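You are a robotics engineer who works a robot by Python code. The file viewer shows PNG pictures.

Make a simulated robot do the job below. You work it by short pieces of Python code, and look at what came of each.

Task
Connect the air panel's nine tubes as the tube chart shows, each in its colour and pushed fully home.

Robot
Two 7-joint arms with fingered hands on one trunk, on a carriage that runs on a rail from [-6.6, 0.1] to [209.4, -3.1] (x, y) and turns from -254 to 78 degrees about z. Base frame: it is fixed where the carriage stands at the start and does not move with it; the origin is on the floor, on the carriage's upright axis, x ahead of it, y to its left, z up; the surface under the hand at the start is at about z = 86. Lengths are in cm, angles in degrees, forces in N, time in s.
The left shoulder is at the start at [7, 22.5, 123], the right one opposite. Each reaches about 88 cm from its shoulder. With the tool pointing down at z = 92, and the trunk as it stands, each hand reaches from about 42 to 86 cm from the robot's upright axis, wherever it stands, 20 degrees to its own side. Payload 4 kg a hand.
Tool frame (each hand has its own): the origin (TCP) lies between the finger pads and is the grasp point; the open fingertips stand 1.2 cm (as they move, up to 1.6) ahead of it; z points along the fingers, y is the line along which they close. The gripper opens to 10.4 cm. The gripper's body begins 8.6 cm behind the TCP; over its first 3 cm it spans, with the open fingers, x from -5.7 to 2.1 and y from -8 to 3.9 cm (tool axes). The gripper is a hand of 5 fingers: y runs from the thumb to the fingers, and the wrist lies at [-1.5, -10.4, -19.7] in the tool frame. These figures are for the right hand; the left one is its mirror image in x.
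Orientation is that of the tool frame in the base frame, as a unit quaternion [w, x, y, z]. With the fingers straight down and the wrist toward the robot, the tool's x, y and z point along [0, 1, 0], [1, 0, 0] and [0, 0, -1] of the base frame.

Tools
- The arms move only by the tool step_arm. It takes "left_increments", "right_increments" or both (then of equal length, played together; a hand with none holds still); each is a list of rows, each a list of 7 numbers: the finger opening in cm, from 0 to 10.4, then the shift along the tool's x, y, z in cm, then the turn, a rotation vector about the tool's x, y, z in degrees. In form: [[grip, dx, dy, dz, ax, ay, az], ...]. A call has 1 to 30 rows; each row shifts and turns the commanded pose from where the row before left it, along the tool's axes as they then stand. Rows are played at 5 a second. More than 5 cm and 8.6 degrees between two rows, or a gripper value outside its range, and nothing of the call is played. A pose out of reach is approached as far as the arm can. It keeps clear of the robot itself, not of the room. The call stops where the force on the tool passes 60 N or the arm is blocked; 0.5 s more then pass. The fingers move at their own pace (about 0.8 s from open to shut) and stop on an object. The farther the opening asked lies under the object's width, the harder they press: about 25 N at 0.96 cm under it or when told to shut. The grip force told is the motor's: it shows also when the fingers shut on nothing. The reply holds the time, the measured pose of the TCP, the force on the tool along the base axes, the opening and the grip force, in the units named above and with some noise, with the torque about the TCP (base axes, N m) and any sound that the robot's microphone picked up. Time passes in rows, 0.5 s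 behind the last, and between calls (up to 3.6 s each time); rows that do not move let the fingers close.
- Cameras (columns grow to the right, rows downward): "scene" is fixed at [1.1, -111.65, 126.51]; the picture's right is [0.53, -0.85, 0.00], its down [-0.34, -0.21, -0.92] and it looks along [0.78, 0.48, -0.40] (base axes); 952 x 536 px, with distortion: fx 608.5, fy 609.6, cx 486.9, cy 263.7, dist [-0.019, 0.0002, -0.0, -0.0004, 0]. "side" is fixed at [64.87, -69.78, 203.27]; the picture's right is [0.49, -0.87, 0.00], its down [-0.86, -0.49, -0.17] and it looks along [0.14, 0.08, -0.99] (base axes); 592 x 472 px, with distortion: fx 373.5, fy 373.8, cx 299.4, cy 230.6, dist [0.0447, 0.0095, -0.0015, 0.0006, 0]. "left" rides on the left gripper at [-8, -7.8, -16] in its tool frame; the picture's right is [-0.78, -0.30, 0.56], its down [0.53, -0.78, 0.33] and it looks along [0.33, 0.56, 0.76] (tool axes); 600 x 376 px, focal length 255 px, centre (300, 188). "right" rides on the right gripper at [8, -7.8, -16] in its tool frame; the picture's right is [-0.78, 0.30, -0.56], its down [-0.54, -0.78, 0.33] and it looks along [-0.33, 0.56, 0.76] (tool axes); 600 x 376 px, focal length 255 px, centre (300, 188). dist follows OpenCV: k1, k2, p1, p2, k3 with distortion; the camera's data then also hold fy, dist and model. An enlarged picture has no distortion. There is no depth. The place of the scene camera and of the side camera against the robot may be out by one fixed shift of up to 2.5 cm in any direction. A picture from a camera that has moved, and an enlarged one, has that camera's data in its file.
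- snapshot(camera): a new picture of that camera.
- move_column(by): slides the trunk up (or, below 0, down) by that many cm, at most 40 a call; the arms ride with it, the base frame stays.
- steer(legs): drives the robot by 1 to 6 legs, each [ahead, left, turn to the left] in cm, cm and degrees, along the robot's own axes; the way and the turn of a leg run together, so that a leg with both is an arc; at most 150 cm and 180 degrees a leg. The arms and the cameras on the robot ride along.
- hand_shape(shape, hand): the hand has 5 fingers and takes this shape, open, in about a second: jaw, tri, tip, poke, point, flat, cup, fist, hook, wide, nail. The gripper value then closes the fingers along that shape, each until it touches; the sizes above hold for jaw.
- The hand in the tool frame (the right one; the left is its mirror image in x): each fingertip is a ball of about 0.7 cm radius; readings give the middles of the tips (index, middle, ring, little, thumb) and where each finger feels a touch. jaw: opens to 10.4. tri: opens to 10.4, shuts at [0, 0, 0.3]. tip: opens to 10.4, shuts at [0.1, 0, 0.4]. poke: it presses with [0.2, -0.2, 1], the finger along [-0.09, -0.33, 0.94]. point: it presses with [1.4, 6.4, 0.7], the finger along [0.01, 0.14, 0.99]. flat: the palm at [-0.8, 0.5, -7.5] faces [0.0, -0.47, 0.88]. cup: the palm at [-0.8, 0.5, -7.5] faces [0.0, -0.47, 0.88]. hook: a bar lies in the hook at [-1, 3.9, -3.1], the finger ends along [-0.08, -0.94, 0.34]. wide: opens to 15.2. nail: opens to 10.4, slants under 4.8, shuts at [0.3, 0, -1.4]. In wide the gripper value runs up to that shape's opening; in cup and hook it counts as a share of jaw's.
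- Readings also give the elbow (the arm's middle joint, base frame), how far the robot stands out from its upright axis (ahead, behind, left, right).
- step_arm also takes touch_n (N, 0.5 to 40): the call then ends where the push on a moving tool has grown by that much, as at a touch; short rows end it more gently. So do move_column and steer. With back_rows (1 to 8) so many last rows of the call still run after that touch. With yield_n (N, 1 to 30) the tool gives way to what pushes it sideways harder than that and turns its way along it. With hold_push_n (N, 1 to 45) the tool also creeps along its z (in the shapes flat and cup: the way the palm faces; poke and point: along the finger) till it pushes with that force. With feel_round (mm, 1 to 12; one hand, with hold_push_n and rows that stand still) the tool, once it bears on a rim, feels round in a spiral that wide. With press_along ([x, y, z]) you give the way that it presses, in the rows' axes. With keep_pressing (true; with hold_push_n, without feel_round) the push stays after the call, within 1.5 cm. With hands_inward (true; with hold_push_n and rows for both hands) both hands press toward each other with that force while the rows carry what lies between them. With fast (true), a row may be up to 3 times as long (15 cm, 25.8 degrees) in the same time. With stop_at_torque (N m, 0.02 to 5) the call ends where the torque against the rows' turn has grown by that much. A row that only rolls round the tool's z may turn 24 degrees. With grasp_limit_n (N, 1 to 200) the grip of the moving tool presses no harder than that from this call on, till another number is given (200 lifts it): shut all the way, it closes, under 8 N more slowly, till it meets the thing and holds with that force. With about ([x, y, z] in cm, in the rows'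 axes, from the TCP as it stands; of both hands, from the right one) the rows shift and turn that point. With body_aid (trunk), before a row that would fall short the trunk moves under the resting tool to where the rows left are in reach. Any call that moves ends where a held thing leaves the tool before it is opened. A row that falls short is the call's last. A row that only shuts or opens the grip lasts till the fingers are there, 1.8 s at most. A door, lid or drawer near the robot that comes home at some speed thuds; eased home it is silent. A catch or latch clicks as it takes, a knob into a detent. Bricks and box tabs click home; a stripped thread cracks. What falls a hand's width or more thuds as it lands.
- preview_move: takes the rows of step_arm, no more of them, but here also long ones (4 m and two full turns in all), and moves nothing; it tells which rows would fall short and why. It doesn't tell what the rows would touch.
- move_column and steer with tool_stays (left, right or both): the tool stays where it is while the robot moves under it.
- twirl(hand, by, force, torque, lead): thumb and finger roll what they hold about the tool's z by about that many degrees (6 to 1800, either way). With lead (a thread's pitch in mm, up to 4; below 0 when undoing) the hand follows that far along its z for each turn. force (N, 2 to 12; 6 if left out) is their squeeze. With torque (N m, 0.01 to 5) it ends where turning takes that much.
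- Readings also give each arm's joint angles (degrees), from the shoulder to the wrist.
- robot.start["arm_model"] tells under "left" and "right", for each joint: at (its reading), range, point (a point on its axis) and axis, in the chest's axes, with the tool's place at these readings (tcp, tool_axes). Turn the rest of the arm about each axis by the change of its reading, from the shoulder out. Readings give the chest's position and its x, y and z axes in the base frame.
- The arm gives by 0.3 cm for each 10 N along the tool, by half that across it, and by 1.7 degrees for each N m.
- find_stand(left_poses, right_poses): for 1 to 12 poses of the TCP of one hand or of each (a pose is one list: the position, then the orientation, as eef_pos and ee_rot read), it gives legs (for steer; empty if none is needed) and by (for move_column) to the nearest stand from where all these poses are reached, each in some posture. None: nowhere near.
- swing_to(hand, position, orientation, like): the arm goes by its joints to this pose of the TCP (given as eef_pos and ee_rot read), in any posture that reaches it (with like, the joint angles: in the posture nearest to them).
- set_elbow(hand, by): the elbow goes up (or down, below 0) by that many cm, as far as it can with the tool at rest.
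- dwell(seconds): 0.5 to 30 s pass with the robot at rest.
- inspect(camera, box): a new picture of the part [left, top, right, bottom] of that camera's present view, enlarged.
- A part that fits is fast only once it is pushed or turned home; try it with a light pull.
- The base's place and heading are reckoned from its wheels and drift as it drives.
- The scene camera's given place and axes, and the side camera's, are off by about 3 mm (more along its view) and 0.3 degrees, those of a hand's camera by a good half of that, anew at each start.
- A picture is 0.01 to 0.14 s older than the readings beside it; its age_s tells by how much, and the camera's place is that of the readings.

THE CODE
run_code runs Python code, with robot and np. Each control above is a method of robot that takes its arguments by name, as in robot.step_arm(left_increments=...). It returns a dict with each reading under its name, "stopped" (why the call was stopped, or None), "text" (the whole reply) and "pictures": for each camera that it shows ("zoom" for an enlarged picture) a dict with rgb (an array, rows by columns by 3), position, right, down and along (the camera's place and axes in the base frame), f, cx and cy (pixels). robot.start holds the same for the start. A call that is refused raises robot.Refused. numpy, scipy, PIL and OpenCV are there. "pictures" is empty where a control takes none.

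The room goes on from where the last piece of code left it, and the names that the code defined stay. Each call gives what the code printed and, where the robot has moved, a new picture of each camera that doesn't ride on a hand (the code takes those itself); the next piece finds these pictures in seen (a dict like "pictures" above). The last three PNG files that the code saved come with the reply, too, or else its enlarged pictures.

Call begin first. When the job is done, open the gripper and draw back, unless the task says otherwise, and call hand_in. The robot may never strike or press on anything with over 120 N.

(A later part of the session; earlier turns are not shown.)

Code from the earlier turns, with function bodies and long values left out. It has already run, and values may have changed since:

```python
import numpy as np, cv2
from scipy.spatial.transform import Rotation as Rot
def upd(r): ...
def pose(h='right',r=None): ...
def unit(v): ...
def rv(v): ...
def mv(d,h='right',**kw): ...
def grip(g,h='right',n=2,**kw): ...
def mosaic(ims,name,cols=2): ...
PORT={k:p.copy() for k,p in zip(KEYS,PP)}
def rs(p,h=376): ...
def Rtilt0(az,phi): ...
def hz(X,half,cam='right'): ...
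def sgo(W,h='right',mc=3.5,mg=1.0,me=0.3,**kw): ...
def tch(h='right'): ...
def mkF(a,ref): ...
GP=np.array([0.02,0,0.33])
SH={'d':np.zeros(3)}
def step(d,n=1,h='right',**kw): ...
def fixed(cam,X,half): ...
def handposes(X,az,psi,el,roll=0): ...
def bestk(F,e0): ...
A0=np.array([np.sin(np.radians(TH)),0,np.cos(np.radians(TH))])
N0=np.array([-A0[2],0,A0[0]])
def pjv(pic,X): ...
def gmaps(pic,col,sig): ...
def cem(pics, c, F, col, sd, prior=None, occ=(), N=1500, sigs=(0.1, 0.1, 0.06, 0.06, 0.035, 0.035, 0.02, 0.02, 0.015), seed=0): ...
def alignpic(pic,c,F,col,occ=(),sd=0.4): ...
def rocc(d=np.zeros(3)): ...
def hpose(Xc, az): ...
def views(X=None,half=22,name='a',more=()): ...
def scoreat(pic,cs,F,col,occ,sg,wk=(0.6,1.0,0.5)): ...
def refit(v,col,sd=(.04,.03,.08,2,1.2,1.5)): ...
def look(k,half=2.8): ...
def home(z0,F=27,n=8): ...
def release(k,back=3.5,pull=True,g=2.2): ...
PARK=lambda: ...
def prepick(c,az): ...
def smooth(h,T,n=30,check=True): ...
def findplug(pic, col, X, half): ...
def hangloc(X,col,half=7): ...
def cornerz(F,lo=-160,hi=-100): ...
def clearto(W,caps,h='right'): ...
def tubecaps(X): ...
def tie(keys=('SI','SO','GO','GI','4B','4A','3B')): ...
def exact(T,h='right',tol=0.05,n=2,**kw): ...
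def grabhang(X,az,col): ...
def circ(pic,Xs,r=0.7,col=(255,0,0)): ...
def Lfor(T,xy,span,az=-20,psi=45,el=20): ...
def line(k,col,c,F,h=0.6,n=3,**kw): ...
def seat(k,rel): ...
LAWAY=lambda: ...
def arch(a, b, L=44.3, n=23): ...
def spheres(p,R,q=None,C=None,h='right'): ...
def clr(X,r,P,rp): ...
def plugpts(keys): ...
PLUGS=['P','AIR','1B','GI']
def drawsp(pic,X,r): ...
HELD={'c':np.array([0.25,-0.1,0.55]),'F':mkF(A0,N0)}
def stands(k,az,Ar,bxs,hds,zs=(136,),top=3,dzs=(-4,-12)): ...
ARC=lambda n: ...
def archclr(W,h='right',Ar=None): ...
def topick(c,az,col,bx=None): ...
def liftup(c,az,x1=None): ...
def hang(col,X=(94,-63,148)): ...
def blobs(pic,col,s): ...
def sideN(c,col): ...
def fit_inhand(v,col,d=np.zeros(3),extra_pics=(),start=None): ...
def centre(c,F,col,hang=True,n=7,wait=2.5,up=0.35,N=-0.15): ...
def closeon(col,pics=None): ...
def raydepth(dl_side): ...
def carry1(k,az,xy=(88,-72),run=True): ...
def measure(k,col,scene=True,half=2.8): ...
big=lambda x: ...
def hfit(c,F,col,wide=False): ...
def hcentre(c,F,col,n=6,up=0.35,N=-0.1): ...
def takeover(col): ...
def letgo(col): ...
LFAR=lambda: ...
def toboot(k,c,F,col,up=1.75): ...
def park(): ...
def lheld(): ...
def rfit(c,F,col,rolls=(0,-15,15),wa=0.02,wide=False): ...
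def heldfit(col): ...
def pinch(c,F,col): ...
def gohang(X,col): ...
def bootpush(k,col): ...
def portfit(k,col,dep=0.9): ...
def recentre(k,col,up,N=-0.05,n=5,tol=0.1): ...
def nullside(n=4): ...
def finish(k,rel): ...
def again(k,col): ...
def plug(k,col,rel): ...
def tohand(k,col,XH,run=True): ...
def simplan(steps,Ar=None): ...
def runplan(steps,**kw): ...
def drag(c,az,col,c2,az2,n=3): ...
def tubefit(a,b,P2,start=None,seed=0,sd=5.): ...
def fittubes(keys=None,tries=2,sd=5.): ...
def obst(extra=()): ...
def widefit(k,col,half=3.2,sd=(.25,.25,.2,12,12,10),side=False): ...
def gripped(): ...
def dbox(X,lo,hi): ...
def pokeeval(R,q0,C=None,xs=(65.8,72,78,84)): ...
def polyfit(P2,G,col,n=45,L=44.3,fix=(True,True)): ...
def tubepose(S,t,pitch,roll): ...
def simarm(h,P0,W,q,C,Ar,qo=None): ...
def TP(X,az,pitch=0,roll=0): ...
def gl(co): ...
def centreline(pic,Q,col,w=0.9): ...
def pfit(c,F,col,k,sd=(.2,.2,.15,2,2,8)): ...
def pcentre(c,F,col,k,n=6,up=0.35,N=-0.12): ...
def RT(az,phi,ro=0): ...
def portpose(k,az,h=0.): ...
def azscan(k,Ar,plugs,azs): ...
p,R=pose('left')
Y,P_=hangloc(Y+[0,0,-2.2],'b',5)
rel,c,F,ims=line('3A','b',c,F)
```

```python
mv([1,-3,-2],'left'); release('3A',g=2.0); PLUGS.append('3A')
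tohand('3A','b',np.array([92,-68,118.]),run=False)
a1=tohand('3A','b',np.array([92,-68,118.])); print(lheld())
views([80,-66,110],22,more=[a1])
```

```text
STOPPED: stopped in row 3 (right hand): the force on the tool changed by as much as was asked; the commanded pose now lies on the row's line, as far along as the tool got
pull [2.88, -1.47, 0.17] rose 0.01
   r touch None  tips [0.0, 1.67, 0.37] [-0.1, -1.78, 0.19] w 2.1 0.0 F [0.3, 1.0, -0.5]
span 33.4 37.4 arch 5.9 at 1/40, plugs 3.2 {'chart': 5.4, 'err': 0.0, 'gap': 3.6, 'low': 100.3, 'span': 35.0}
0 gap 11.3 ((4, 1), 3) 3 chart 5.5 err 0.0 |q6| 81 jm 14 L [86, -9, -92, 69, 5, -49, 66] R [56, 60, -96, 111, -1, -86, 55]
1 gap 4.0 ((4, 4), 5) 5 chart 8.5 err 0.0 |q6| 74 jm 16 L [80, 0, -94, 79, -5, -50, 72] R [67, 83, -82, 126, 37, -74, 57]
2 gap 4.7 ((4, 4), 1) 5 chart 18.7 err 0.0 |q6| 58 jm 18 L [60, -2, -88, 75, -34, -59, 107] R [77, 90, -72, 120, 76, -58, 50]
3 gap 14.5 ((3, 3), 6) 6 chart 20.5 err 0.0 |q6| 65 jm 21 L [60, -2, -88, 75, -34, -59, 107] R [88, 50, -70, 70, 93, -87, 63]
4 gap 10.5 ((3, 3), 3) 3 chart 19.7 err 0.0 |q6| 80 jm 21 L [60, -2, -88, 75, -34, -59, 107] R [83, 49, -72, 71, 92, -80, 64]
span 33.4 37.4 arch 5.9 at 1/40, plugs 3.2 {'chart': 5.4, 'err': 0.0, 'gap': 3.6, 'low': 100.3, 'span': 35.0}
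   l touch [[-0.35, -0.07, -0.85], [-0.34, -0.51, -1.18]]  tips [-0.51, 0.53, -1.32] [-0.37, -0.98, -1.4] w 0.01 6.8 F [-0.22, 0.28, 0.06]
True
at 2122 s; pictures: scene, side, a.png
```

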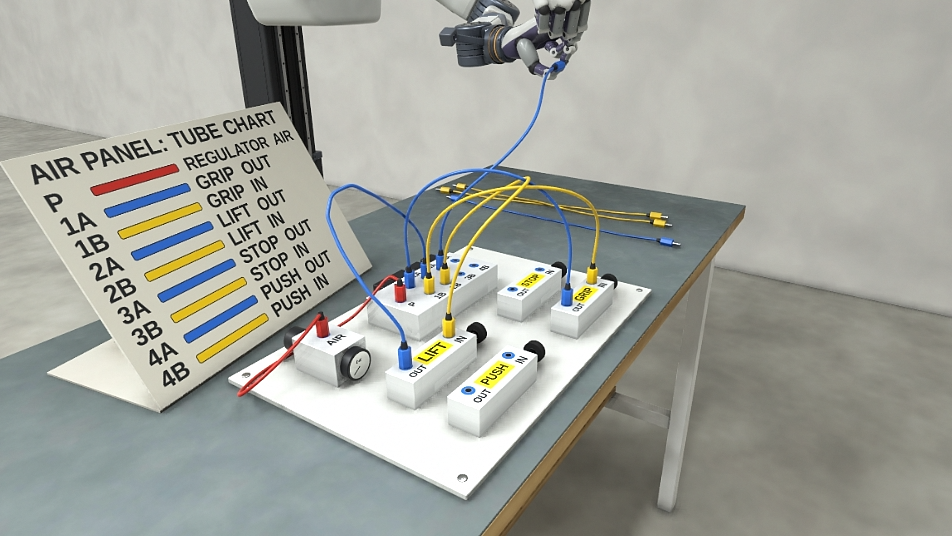

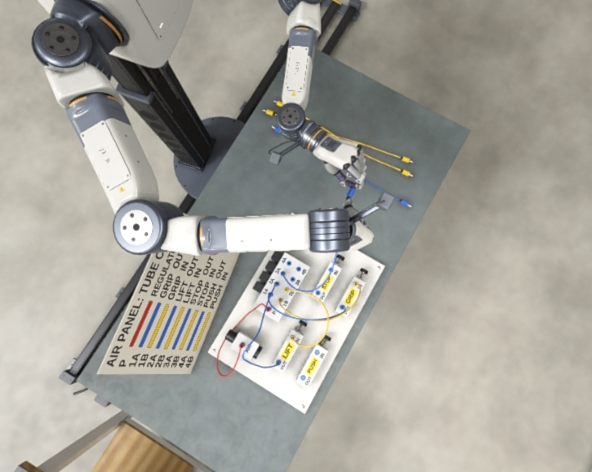

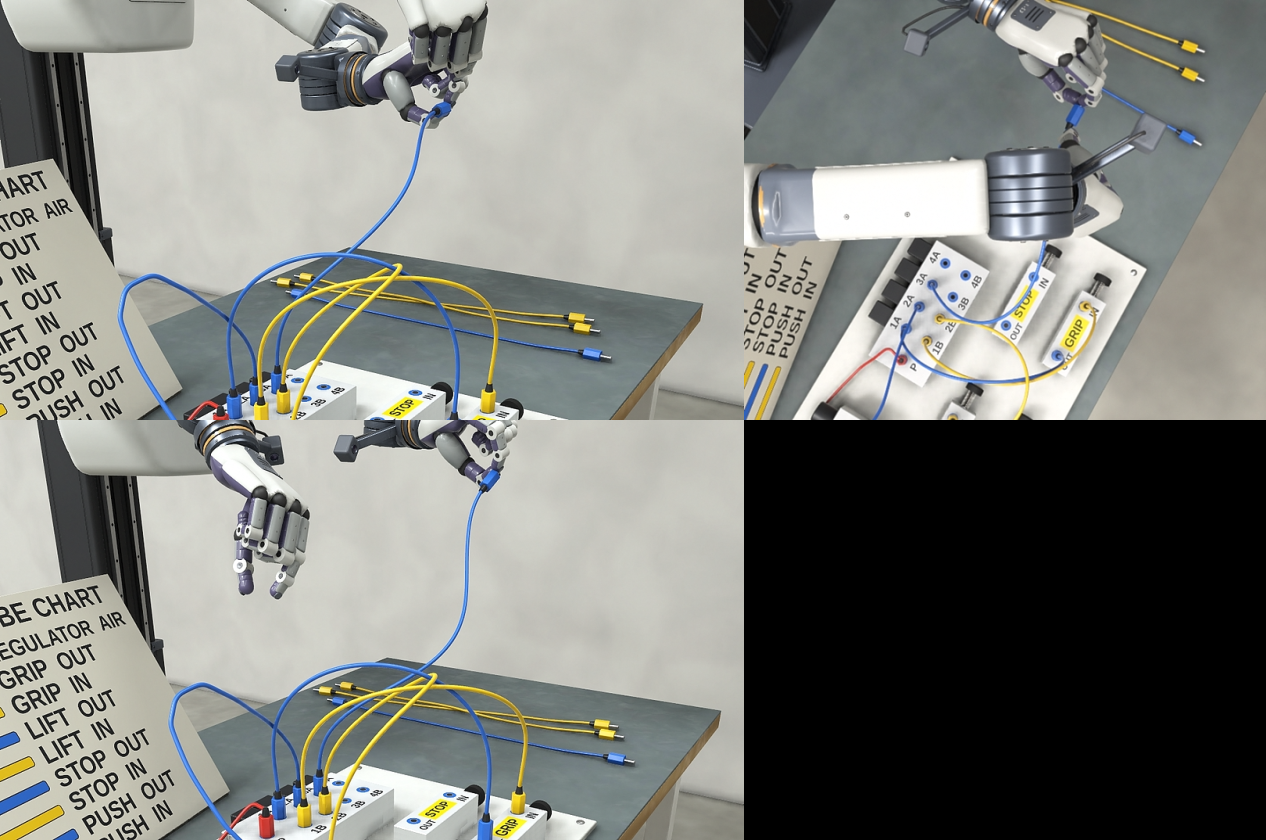

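```python
c,F,ims=takeover('b')
if closeon('b'):
    ims2=letgo('b'); sgo([LAWAY(),LFAR()],'left'); mosaic(ims+ims2,'a')
    plan=[(np.array([90,-68,110.]),Rtilt0(0,5)), hpose(np.array([84,-69,103.]),-170), hpose(np.array([75,-72,98.5]),-167), hpose(PORT['SO']+[0,0,4.6],-165), hpose(PORT['SO']+[0,0,0.3],-165)]
    simplan(plan)
else: mosaic(ims,'a')
```

```text
in left [-1.78 -0.38 -0.46] a [ 0.96  0.08 -0.28] e [ 0.04 -0.99 -0.14] [[0.85, None, 0.48], [0.55, 0.12, 0.21]]
  centre: along -0.23 y 0.0 N 0.19 turn 4.3 [[0.83, None, 0.52], [0.43, 0.19, 0.35]]
  centre: along -0.17 y -0.03 N 0.03 turn 4.4 [[0.84, None, 0.48], [0.4, 0.23, 0.36]]
  centre: along -0.27 y 0.02 N 0.09 turn 4.7 [[0.83, 0.13, 0.5], [0.37, 0.45, 0.58]]
  centre: along 0.05 y 0.11 N 0.01 turn 4.1 [[0.81, 0.05, 0.5], [0.4, 0.21, 0.4]]
   r touch [[0.12, 0.72, 0.41], [0.01, -0.62, 0.35]]  tips [0.1, 1.1, 0.43] [-0.06, -1.08, 0.25] w 0.51 25.2 F [0.08, -0.17, 0.19]
   r touch [[0.02, 0.62, 0.38], [-0.43, -0.59, 0.36]]  tips [0.15, 0.95, 0.42] [-0.63, -0.97, 0.16] w 0.42 25.0 F [-0.13, 0.22, 0.04]
held [ 0.08 -0.15  0.58] [ 0.67 -0.4   0.63] [-0.63  0.16  0.76] [[0.65, 0.41, 0.63], [0.62, 0.42, 0.49]]
go    {'chart': 14.7, 'arch': 19.0, 'plugs': 23.6, 'gap': 27.7, 'q6': 63.2, 'jm': 38.2, 'err': -0.0} [68, 50, -79, 97, 44, -63, 67] el [ 61. -38. 132.]
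go    {'chart': 11.7, 'arch': 15.1, 'plugs': 16.5, 'gap': 25.0, 'q6': 65.7, 'jm': 23.0, 'err': -0.0} [63, 35, -101, 89, -6, -92, 74] el [ 69. -41. 127.]
go    {'chart': 9.9, 'arch': 7.6, 'plugs': 9.4, 'gap': 27.9, 'q6': 75.3, 'jm': 25.7, 'err': -0.0} [61, 43, -104, 81, -11, -75, 80] el [ 65. -39. 127.]
go    {'chart': 8.3, 'arch': 1.7, 'plugs': 5.1, 'gap': 33.0, 'q6': 63.4, 'jm': 41.0, 'err': -0.0} [58, 45, -106, 71, -16, -63, 87] el [ 63. -37. 127.]
go    {'chart': 6.5, 'arch': 2.7, 'plugs': 4.0, 'gap': 33.0, 'q6': 60.7, 'jm': 40.5, 'err': -0.0} [54, 40, -106, 61, -19, -61, 93] el [ 66. -37. 124.]
at 2144 s; pictures: scene, side, a.png
```

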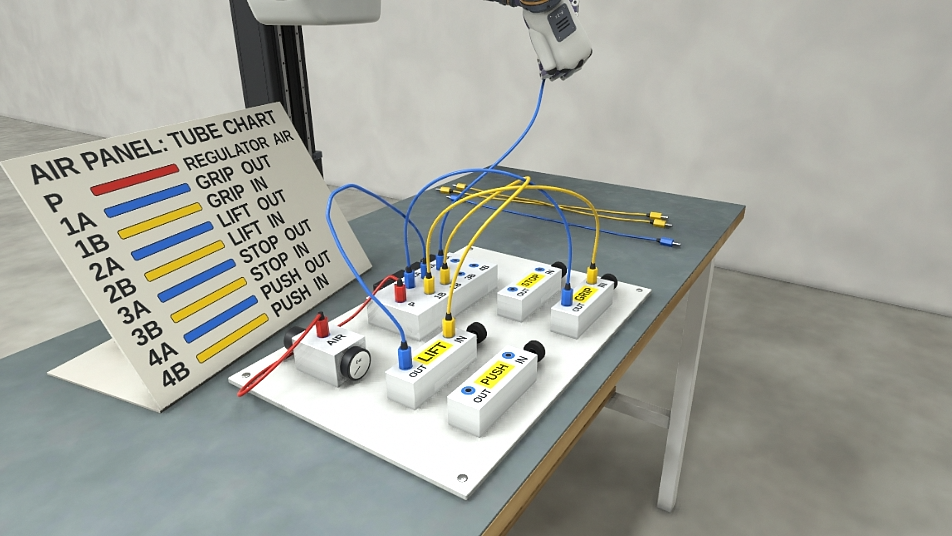

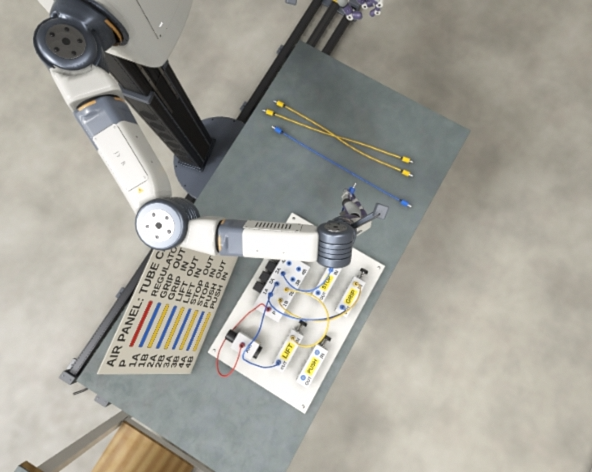

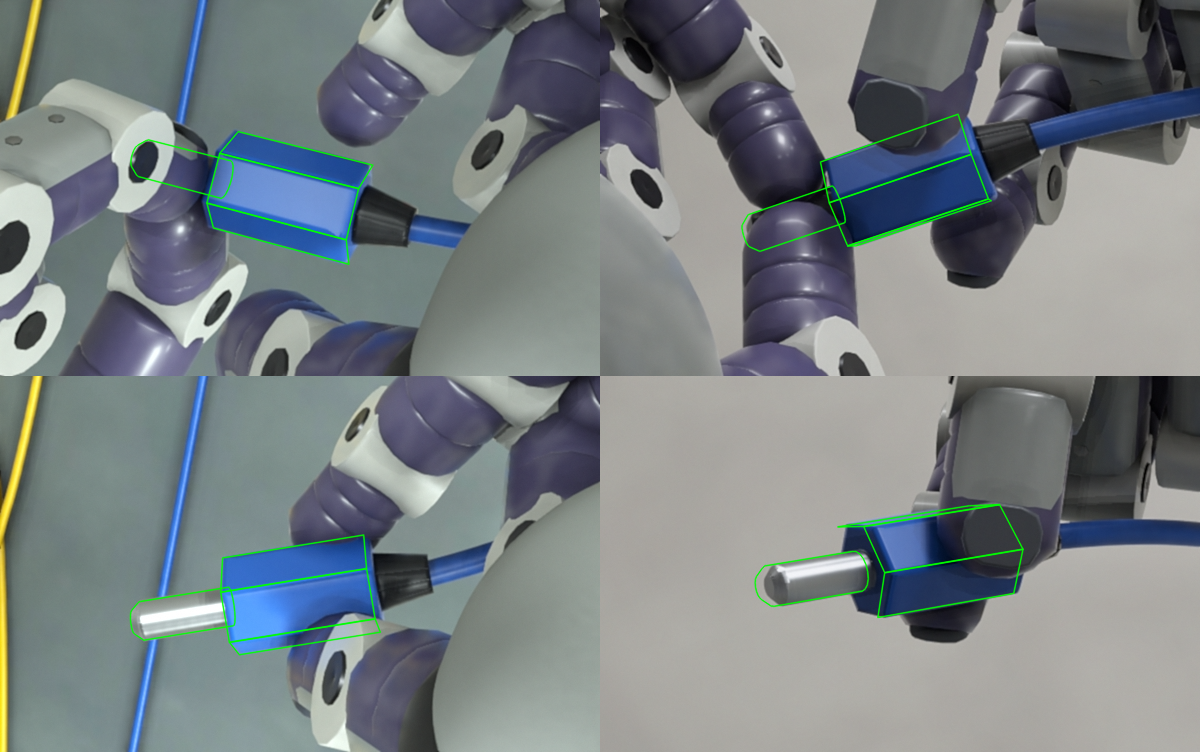

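```python
tch(); ims=[]
for F_ in (18,12):
    grip(0,n=4,grasp_limit_n=F_); tch(); p,R=pose(); ims.append(hz(p+R@HELD['c'],2.8)['rgb'])
mosaic(ims,'a')
```

```text
r touch [[0.11, 0.68, 0.4], [-0.05, -0.54, 0.31]]  tips [0.16, 1.0, 0.45] [-0.04, -1.09, 0.24] w 0.42 24.9 F [0.3, -0.3, 0.5]
   r touch [[0.12, 0.71, 0.4], [-0.07, -0.54, 0.26]]  tips [0.16, 1.0, 0.45] [-0.08, -1.14, 0.22] w 0.4 18.6 F [0.11, -0.01, 0.1]
   r touch [[0.46, 0.67, 0.49], [0.01, -0.53, 0.38]]  tips [0.69, 1.01, 0.49] [-0.27, -0.96, 0.27] w 0.34 12.0 F [-0.27, 0.11, 0.06]
at 2146 s; pictures: scene, side, a.png
```

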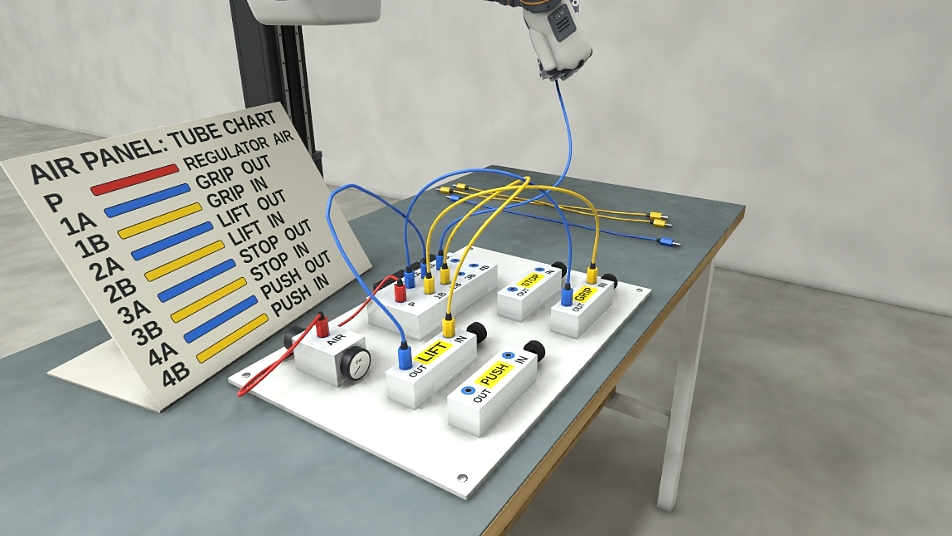

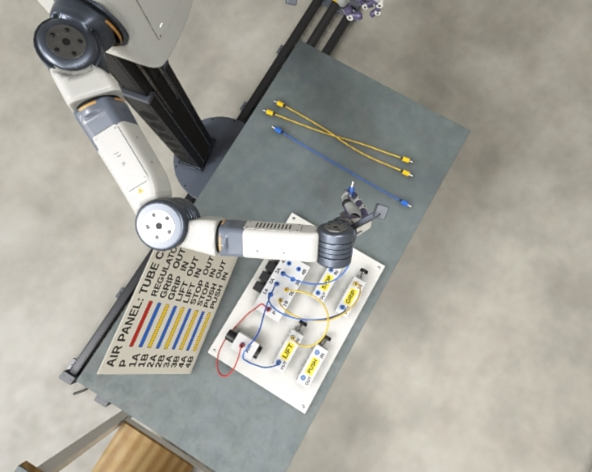

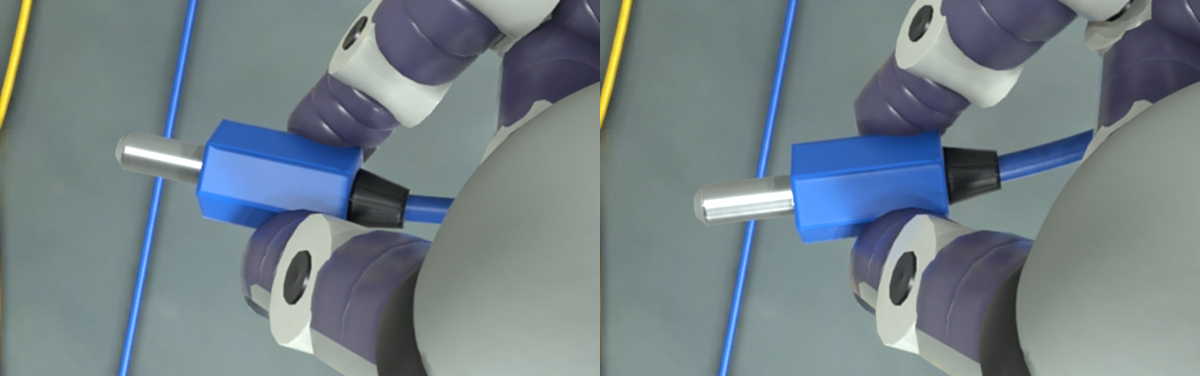

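```python
for F_ in (18,25): grip(0,n=2,grasp_limit_n=F_); tch()
ims=[]
for i in range(4):
    upd(robot.dwell(seconds=1)); tch(); p,R=pose(); ims.append(rs(fixed('scene',[80,-68,108],15),300))
mosaic(ims+[rs(hz(p+R@HELD['c'],2.8),300)],'a',cols=3)
```

```text
r touch [[0.29, 0.6, 0.42], [0.65, -0.73, 0.24]]  tips [0.16, 0.99, 0.41] [0.72, -1.06, 0.33] w 0.45 17.7 F [-0.47, -0.4, 0.29]
   r touch [[0.18, 0.75, 0.37], [0.29, -0.58, 0.32]]  tips [0.16, 0.99, 0.41] [0.4, -1.04, 0.27] w 0.35 25.6 F [-0.17, 0.03, 0.38]
   r touch [[0.21, 0.71, 0.37], [0.3, -0.59, 0.25]]  tips [0.16, 0.99, 0.41] [0.4, -1.04, 0.27] w 0.33 24.9 F [0.18, 0.02, 0.41]
   r touch [[0.2, 0.73, 0.36], [0.36, -0.6, 0.23]]  tips [0.16, 0.99, 0.41] [0.47, -1.1, 0.35] w 0.33 25.1 F [-0.02, -0.05, 0.16]
   r touch [[0.16, 0.59, 0.33], [0.45, -0.61, 0.26]]  tips [0.16, 0.99, 0.41] [0.47, -1.1, 0.35] w 0.33 25.1 F [0.47, 0.01, 0.02]
   r touch [[0.21, 0.69, 0.41], [0.35, -0.64, 0.3]]  tips [0.16, 0.99, 0.41] [0.47, -1.1, 0.35] w 0.33 24.9 F [-0.14, 0.03, 0.22]
at 2153 s; pictures: scene, side, a.png
```

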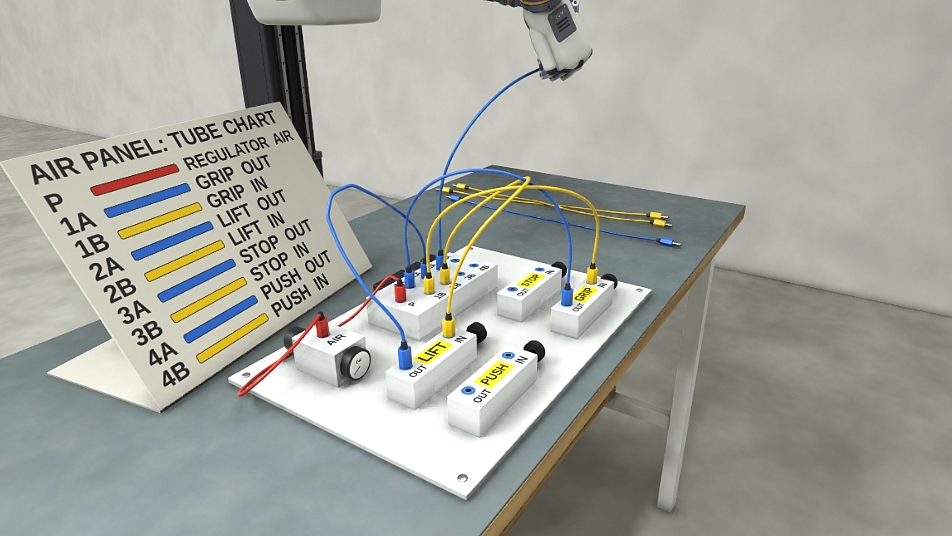

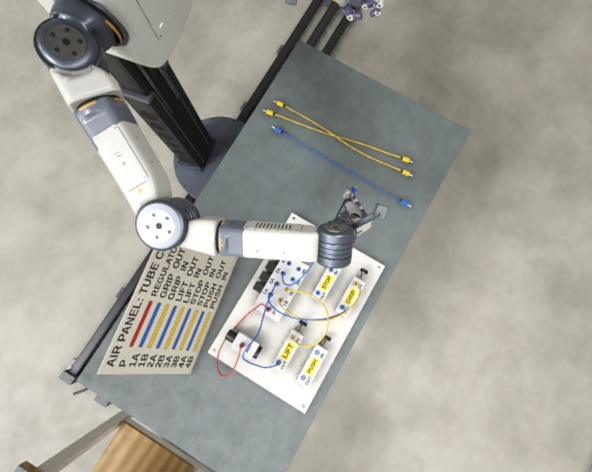

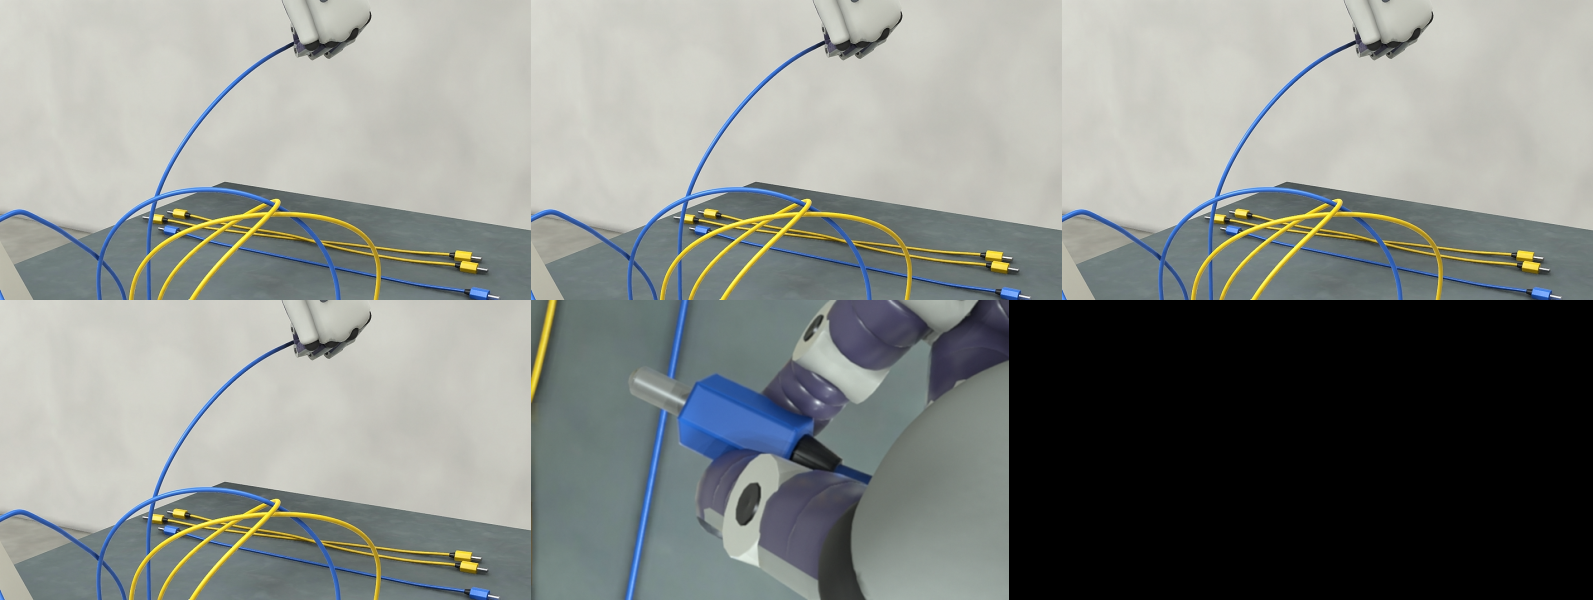

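```python
(pl,Rl),(pr,Rr)=handposes(np.array([92,-68,118.]),-10,55,-10)
sgo([LAWAY(),(pl+Rl@[4.5,0,-3.5],Rl)],'left',g=2.0,ds=2); upd(robot.dwell(seconds=1)); tch()
p,R=pose(); best=None
for pit in (0,-25,25,-45):
    F0=R@rv([0,pit,0])@mkF(A0,N0); c,F,sc,ims=hfit(p+R@GP+F0[:,2]*0.5,F0,'b',True); t_=sum(x for a in sc for x in a if x); print(pit,R.T@(c-p),R.T@F[:,2],sc)
    if best is None or t_>best[0]: best=(t_,c,F,ims)
_,c,F,ims=best; mosaic(ims,'a')
```

```text
miss 0.33 0.3
   r touch [[0.09, 0.71, 0.41], [0.48, -0.59, 0.32]]  tips [0.16, 0.99, 0.41] [0.66, -1.07, 0.27] w 0.31 24.7 F [0.24, 0.06, 0.2]
0 [0.83 0.12 0.43] [0.72 0.3  0.63] [[0.4, 0.39, 0.2], [0.54, 0.69, 0.37]]
-25 [0.83 0.12 0.43] [0.72 0.3  0.63] [[0.42, 0.38, 0.22], [0.54, 0.69, 0.39]]
25 [0.83 0.13 0.43] [0.72 0.3  0.63] [[0.44, 0.36, 0.21], [0.52, 0.69, 0.4]]
-45 [0.88 0.36 0.3 ] [ 0.61 -0.06  0.79] [[0.23, 0.07, 0.02], [0.51, 0.67, 0.42]]
at 2158 s; pictures: scene, side, a.png
```

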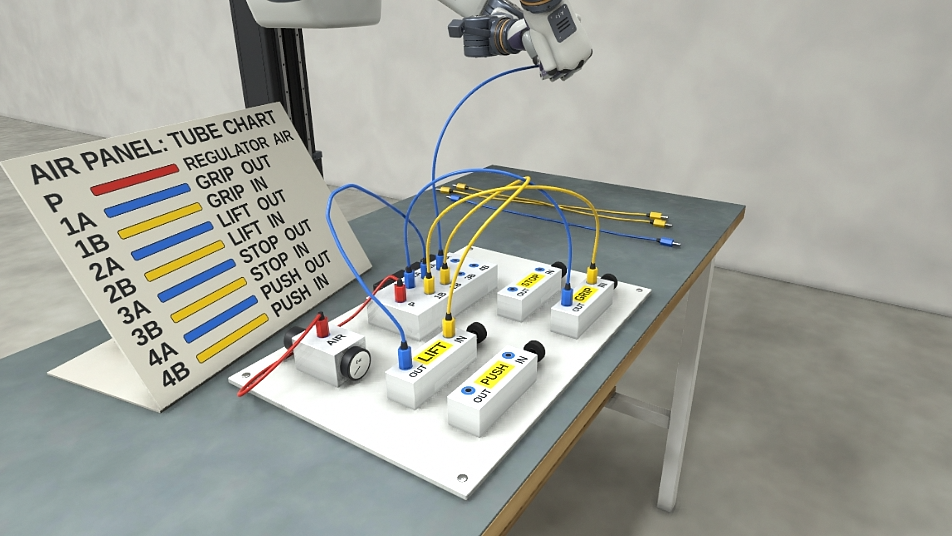

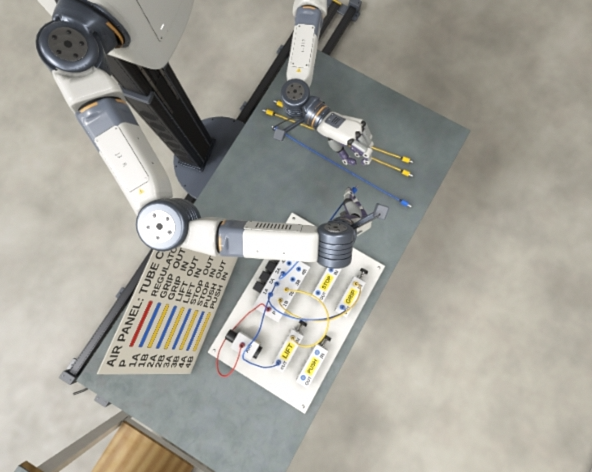

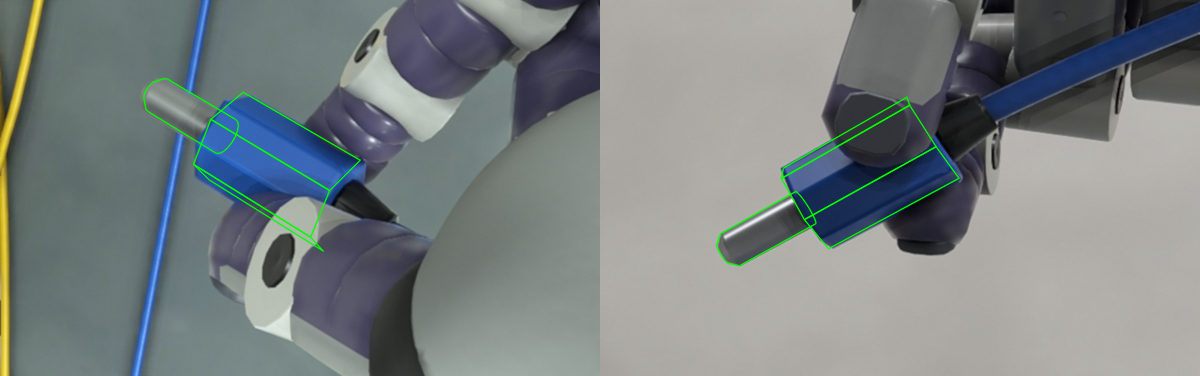

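```python
src='''
def pinpose(c,F,Rl,fwd=1.85):
    a=F[:,2]; x=Rl[:,0]; Q=Rot.from_rotvec(unit(np.cross(x,a))*np.arccos(np.clip(x@a,-1,1))).as_matrix(); R=Q@Rl
    return c+a*fwd-R@np.array([-0.3,-0.15,-1.15]),R
def retake(c,F,col):
    pL,RL=pose('left'); p,R=pinpose(c,F,RL)
    sgo([(p+R@[1.5,0,-2.5],R)],'left',g=2.0,ds=1,da=3,mg=-9); upd(robot.dwell(seconds=0.5)); c,F,sc,ims=hfit(c,F,col); p,R=pinpose(c,F,R); print(sc)
    sgo([(p+R@[0.3,0,-1.0],R),(p,R)],'left',ds=0.4,da=2,mg=-9,touch_n=2)
    for i in range(3):
        upd(robot.dwell(seconds=0.5)); c,F,sc,ims=hfit(c,F,col); pL,RL=pose('left'); er=RL.T@(c+F[:,2]*1.85-pL)-[-0.3,-0.15,-1.15]; print('pin off',er,sc)
        if np.abs(er).max()<0.2: break
        step(RL@er*0.7,n=3,h='left')
    return c,F,ims
'''
open('lib9.py','a').write(src); exec(src)
c,F,ims=retake(c,F,'b'); tch(); mosaic(ims,'a')
```

```text
[[0.2, 0.15, 0.14], [0.57, 0.63, 0.46]]
pin off [ 0.12 -0.16 -0.33] [[0.67, 0.57, 0.47], [0.74, 0.68, 0.45]]
pin off [ 0.09 -0.03 -0.22] [[0.67, 0.36, 0.43], [0.68, 0.69, 0.43]]
pin off [-0.03 -0.06 -0.04] [[0.68, 0.65, 0.48], [0.53, 0.49, 0.53]]
   r touch [[0.06, 0.76, 0.44], [0.03, -0.59, 0.29]]  tips [0.26, 0.98, 0.47] [-0.13, -1.06, 0.33] w 0.28 25.2 F [0.32, -0.26, -0.01]
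at 2166 s; pictures: scene, side, a.png
```

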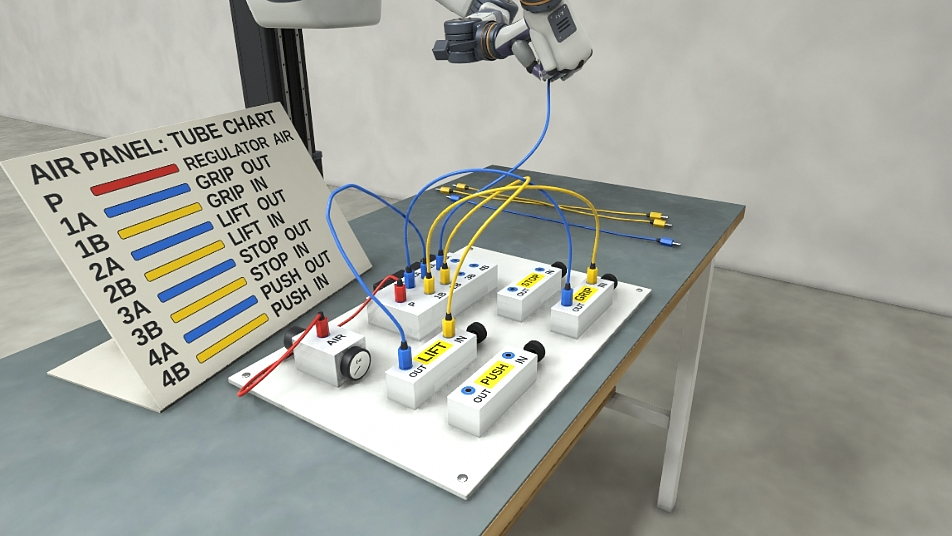

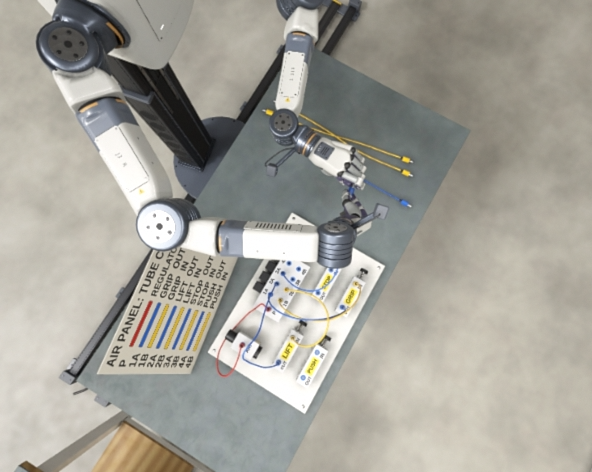

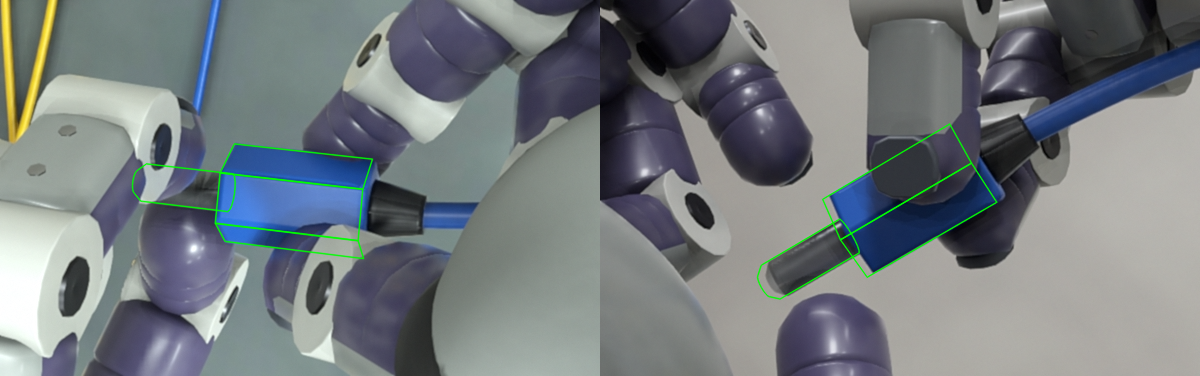

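```python
p,R=pose(); e_=R.T@(c-p)-GP; print('GP',GP,'along',e_@A0,'N',e_@N0,'y',e_[1],R.T@F[:,2])
grip(1.0,'left',n=2,grasp_limit_n=5); grip(0,'left',n=4,grasp_limit_n=5); tch('left'); print(lheld())
if lheld():
    grip(0,'left',grasp_limit_n=10); grip(0,'left',grasp_limit_n=15); tch('left'); tch()
c,F,sc,ims=hfit(c,F,'b'); mosaic(ims,'a'); print(sc)
```

```text
GP [0.02 0.   0.33] along 0.5239658308600904 N -0.09224734070867749 y -0.09177999246774146 [ 0.75 -0.13  0.65]
   l touch [[-0.54, 0.14, -1.18], [-0.17, -0.53, -1.32]]  tips [-0.33, 0.55, -1.41] [-0.22, -1.12, -1.57] w 0.19 4.4 F [0.36, 0.41, -0.28]
True
   l touch [[-0.49, 0.1, -1.2], [-0.19, -0.51, -1.32]]  tips [-0.51, 0.59, -1.36] [-0.32, -0.98, -1.48] w 0.11 4.6 F [0.7, 0.74, 1.31]
   r touch [[0.12, 0.73, 0.39], [0.01, -0.63, 0.23]]  tips [0.1, 0.97, 0.47] [-0.13, -1.06, 0.33] w 0.28 25.0 F [-0.44, -1.14, -0.09]
[[0.65, None, 0.43], [0.46, 0.33, 0.61]]
at 2170 s; pictures: scene, side, a.png
```

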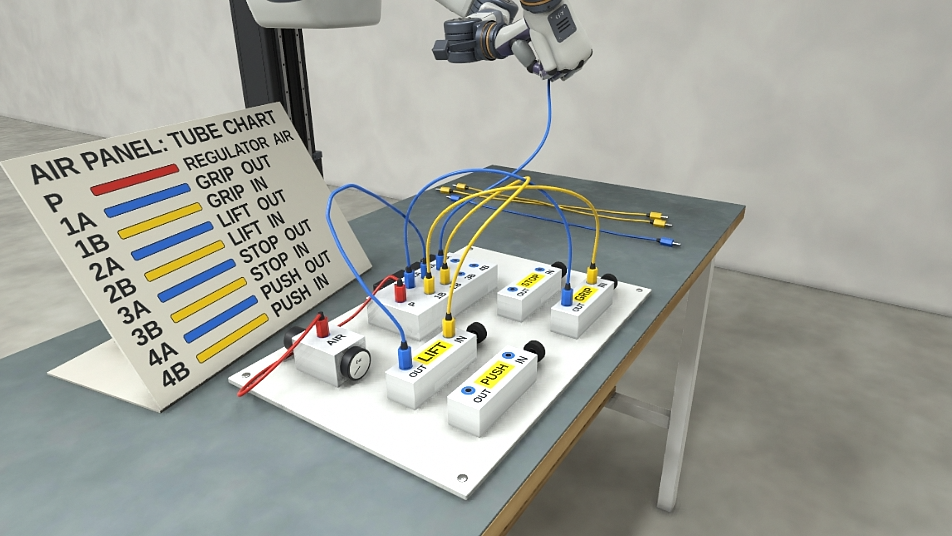

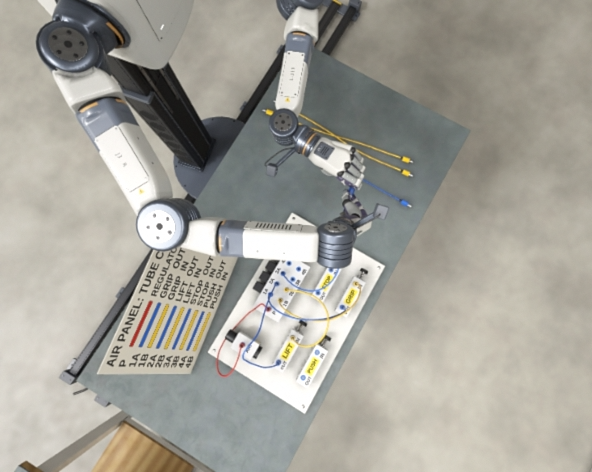

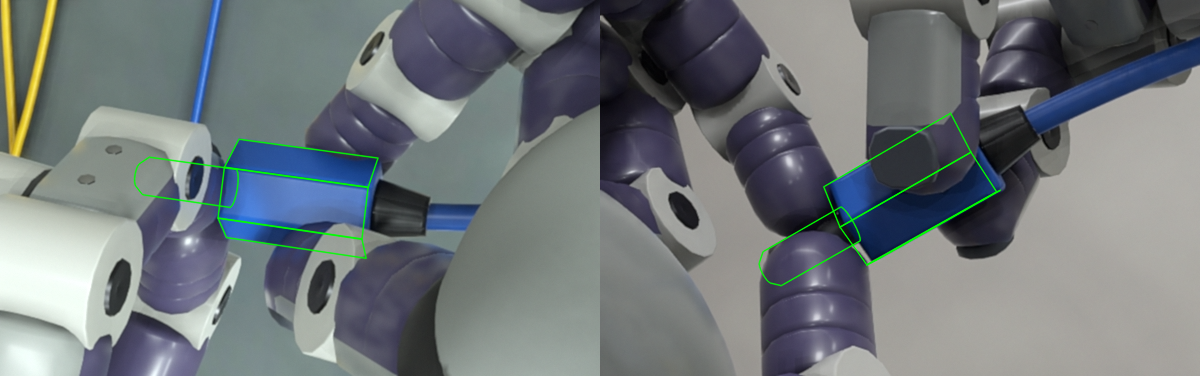

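```python
grip(2.6,n=3); upd(robot.dwell(seconds=2)); tch('left')
c,F,sc,ims=hfit(c,F,'b',True); print(sc)
c,F,ims=hcentre(c,F,'b',up=0.3,N=-0.1)
ok=closeon('b'); upd(robot.dwell(seconds=1)); tch(); c,F,sc,ims2=hfit(c,F,'b'); p,R=pose(); e_=R.T@(c-p)-GP; print('along',e_@A0,'N',e_@N0,'y',e_[1],R.T@F[:,2],R.T@bestk(F,R@N0))
mosaic(ims+ims2,'a')
```

```text
l touch [[-0.34, -0.06, -0.91], [-0.3, -0.41, -1.01]]  tips [-0.42, 0.43, -1.29] [-0.18, -0.92, -1.47] w 0.0 14.5 F [0.09, -0.12, -0.18]
[[0.83, None, 0.54], [0.52, 0.32, 0.64]]
  centre: along 0.3 y 0.14 N -0.0 turn 10.5 [[0.83, None, 0.55], [0.45, 0.33, 0.63]]
  centre: along -0.06 y 0.0 N 0.07 turn 1.8 [[0.79, None, 0.49], [0.44, 0.33, 0.59]]
   r touch [[0.11, 0.79, 0.37], [0.06, -0.52, 0.24]]  tips [0.08, 1.1, 0.47] [0.05, -0.99, 0.31] w 0.62 25.0 F [-1.09, -0.33, 0.24]
   r touch [[0.1, 0.82, 0.39], [0.01, -0.53, 0.35]]  tips [0.09, 1.2, 0.37] [0.05, -0.99, 0.31] w 0.61 25.0 F [-0.83, -0.25, -0.27]
along 0.24664319964806353 N -0.03490683604220713 y 0.07092433419814732 [ 0.75 -0.04  0.66] [-0.66 -0.02  0.75]
at 2183 s; pictures: scene, side, a.png
```

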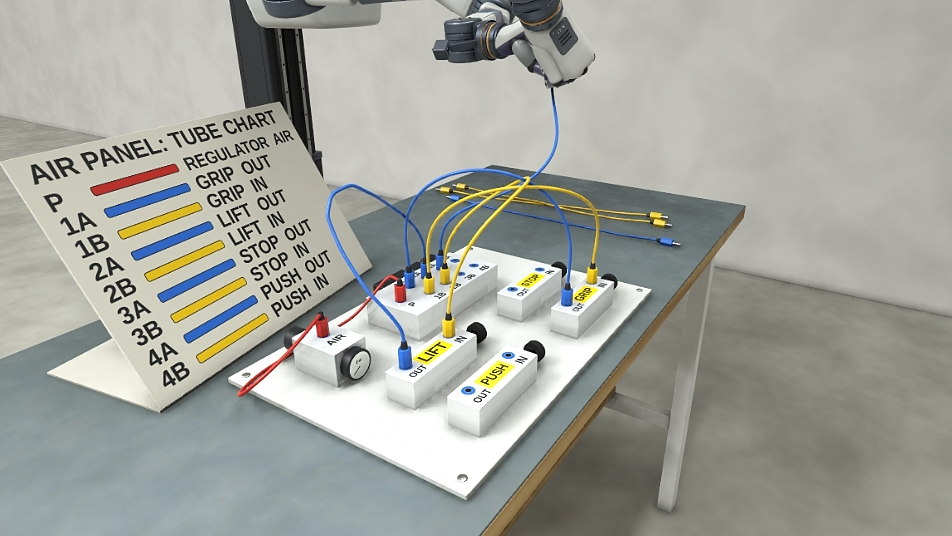

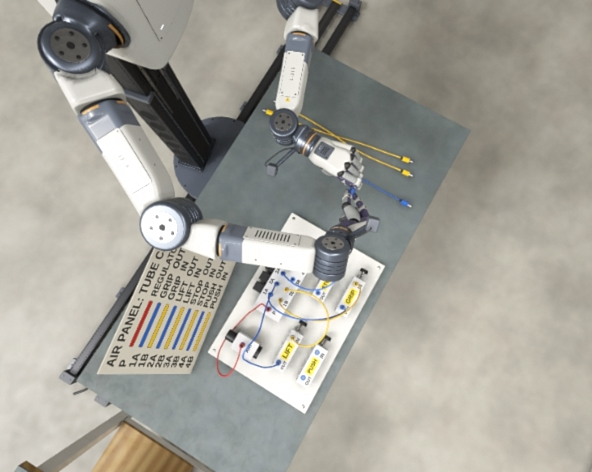

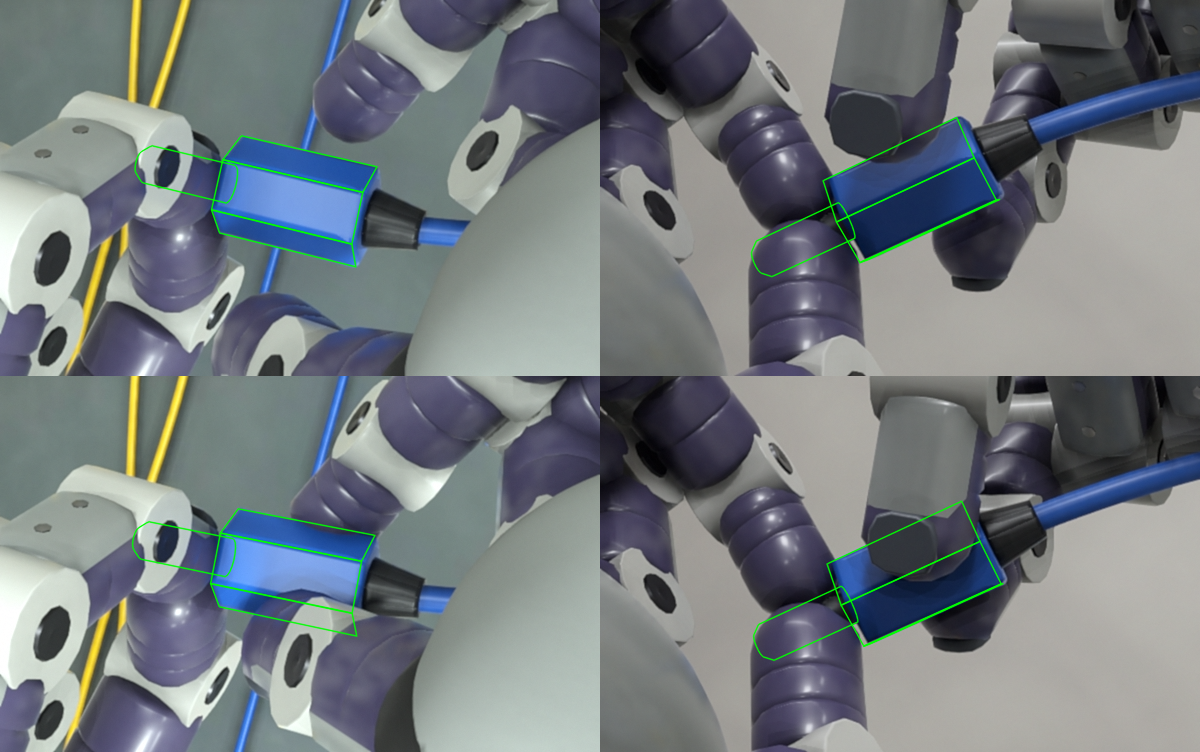

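```python
HELD['c'],HELD['F']=R.T@(c-p),R.T@F
ims=letgo('b'); sgo([LAWAY()],'left'); tch()
plan=[(np.array([91,-67,108.]),Rtilt0(0,10)), hpose(np.array([85,-68,102.]),-172)]
r=runplan(plan); tch(); sgo([LFAR()],'left'); tch(); p,R=pose()
views([75,-68,102],17,more=ims+[hz(p+R@HELD['c'],2.8)])
```

```text
r touch [[0.09, 0.83, 0.36], [-0.04, -0.44, 0.31]]  tips [0.15, 1.1, 0.4] [0.05, -0.99, 0.31] w 0.59 25.2 F [0.03, -0.15, -0.15]
held [0.22 0.07 0.54] [ 0.75 -0.06  0.66] [-0.66 -0.05  0.75] [[0.49, 0.37, 0.5], [0.65, 0.59, 0.34]]
   r touch [[0.08, 0.84, 0.38], [0.0, -0.51, 0.31]]  tips [0.15, 1.1, 0.4] [0.05, -0.99, 0.31] w 0.59 25.0 F [-0.4, 0.0, 0.5]
   r touch [[0.07, 0.68, 0.47], [0.1, -0.54, 0.32]]  tips [0.15, 1.1, 0.4] [0.05, -0.99, 0.31] w 0.59 25.0 F [-0.1, 0.5, -0.1]
   r touch [[0.09, 0.68, 0.37], [-0.01, -0.68, 0.29]]  tips [0.15, 1.1, 0.4] [0.05, -0.99, 0.31] w 0.6 25.0 F [-0.6, 0.6, 0.2]
at 2199 s; pictures: scene, side, a.png
```

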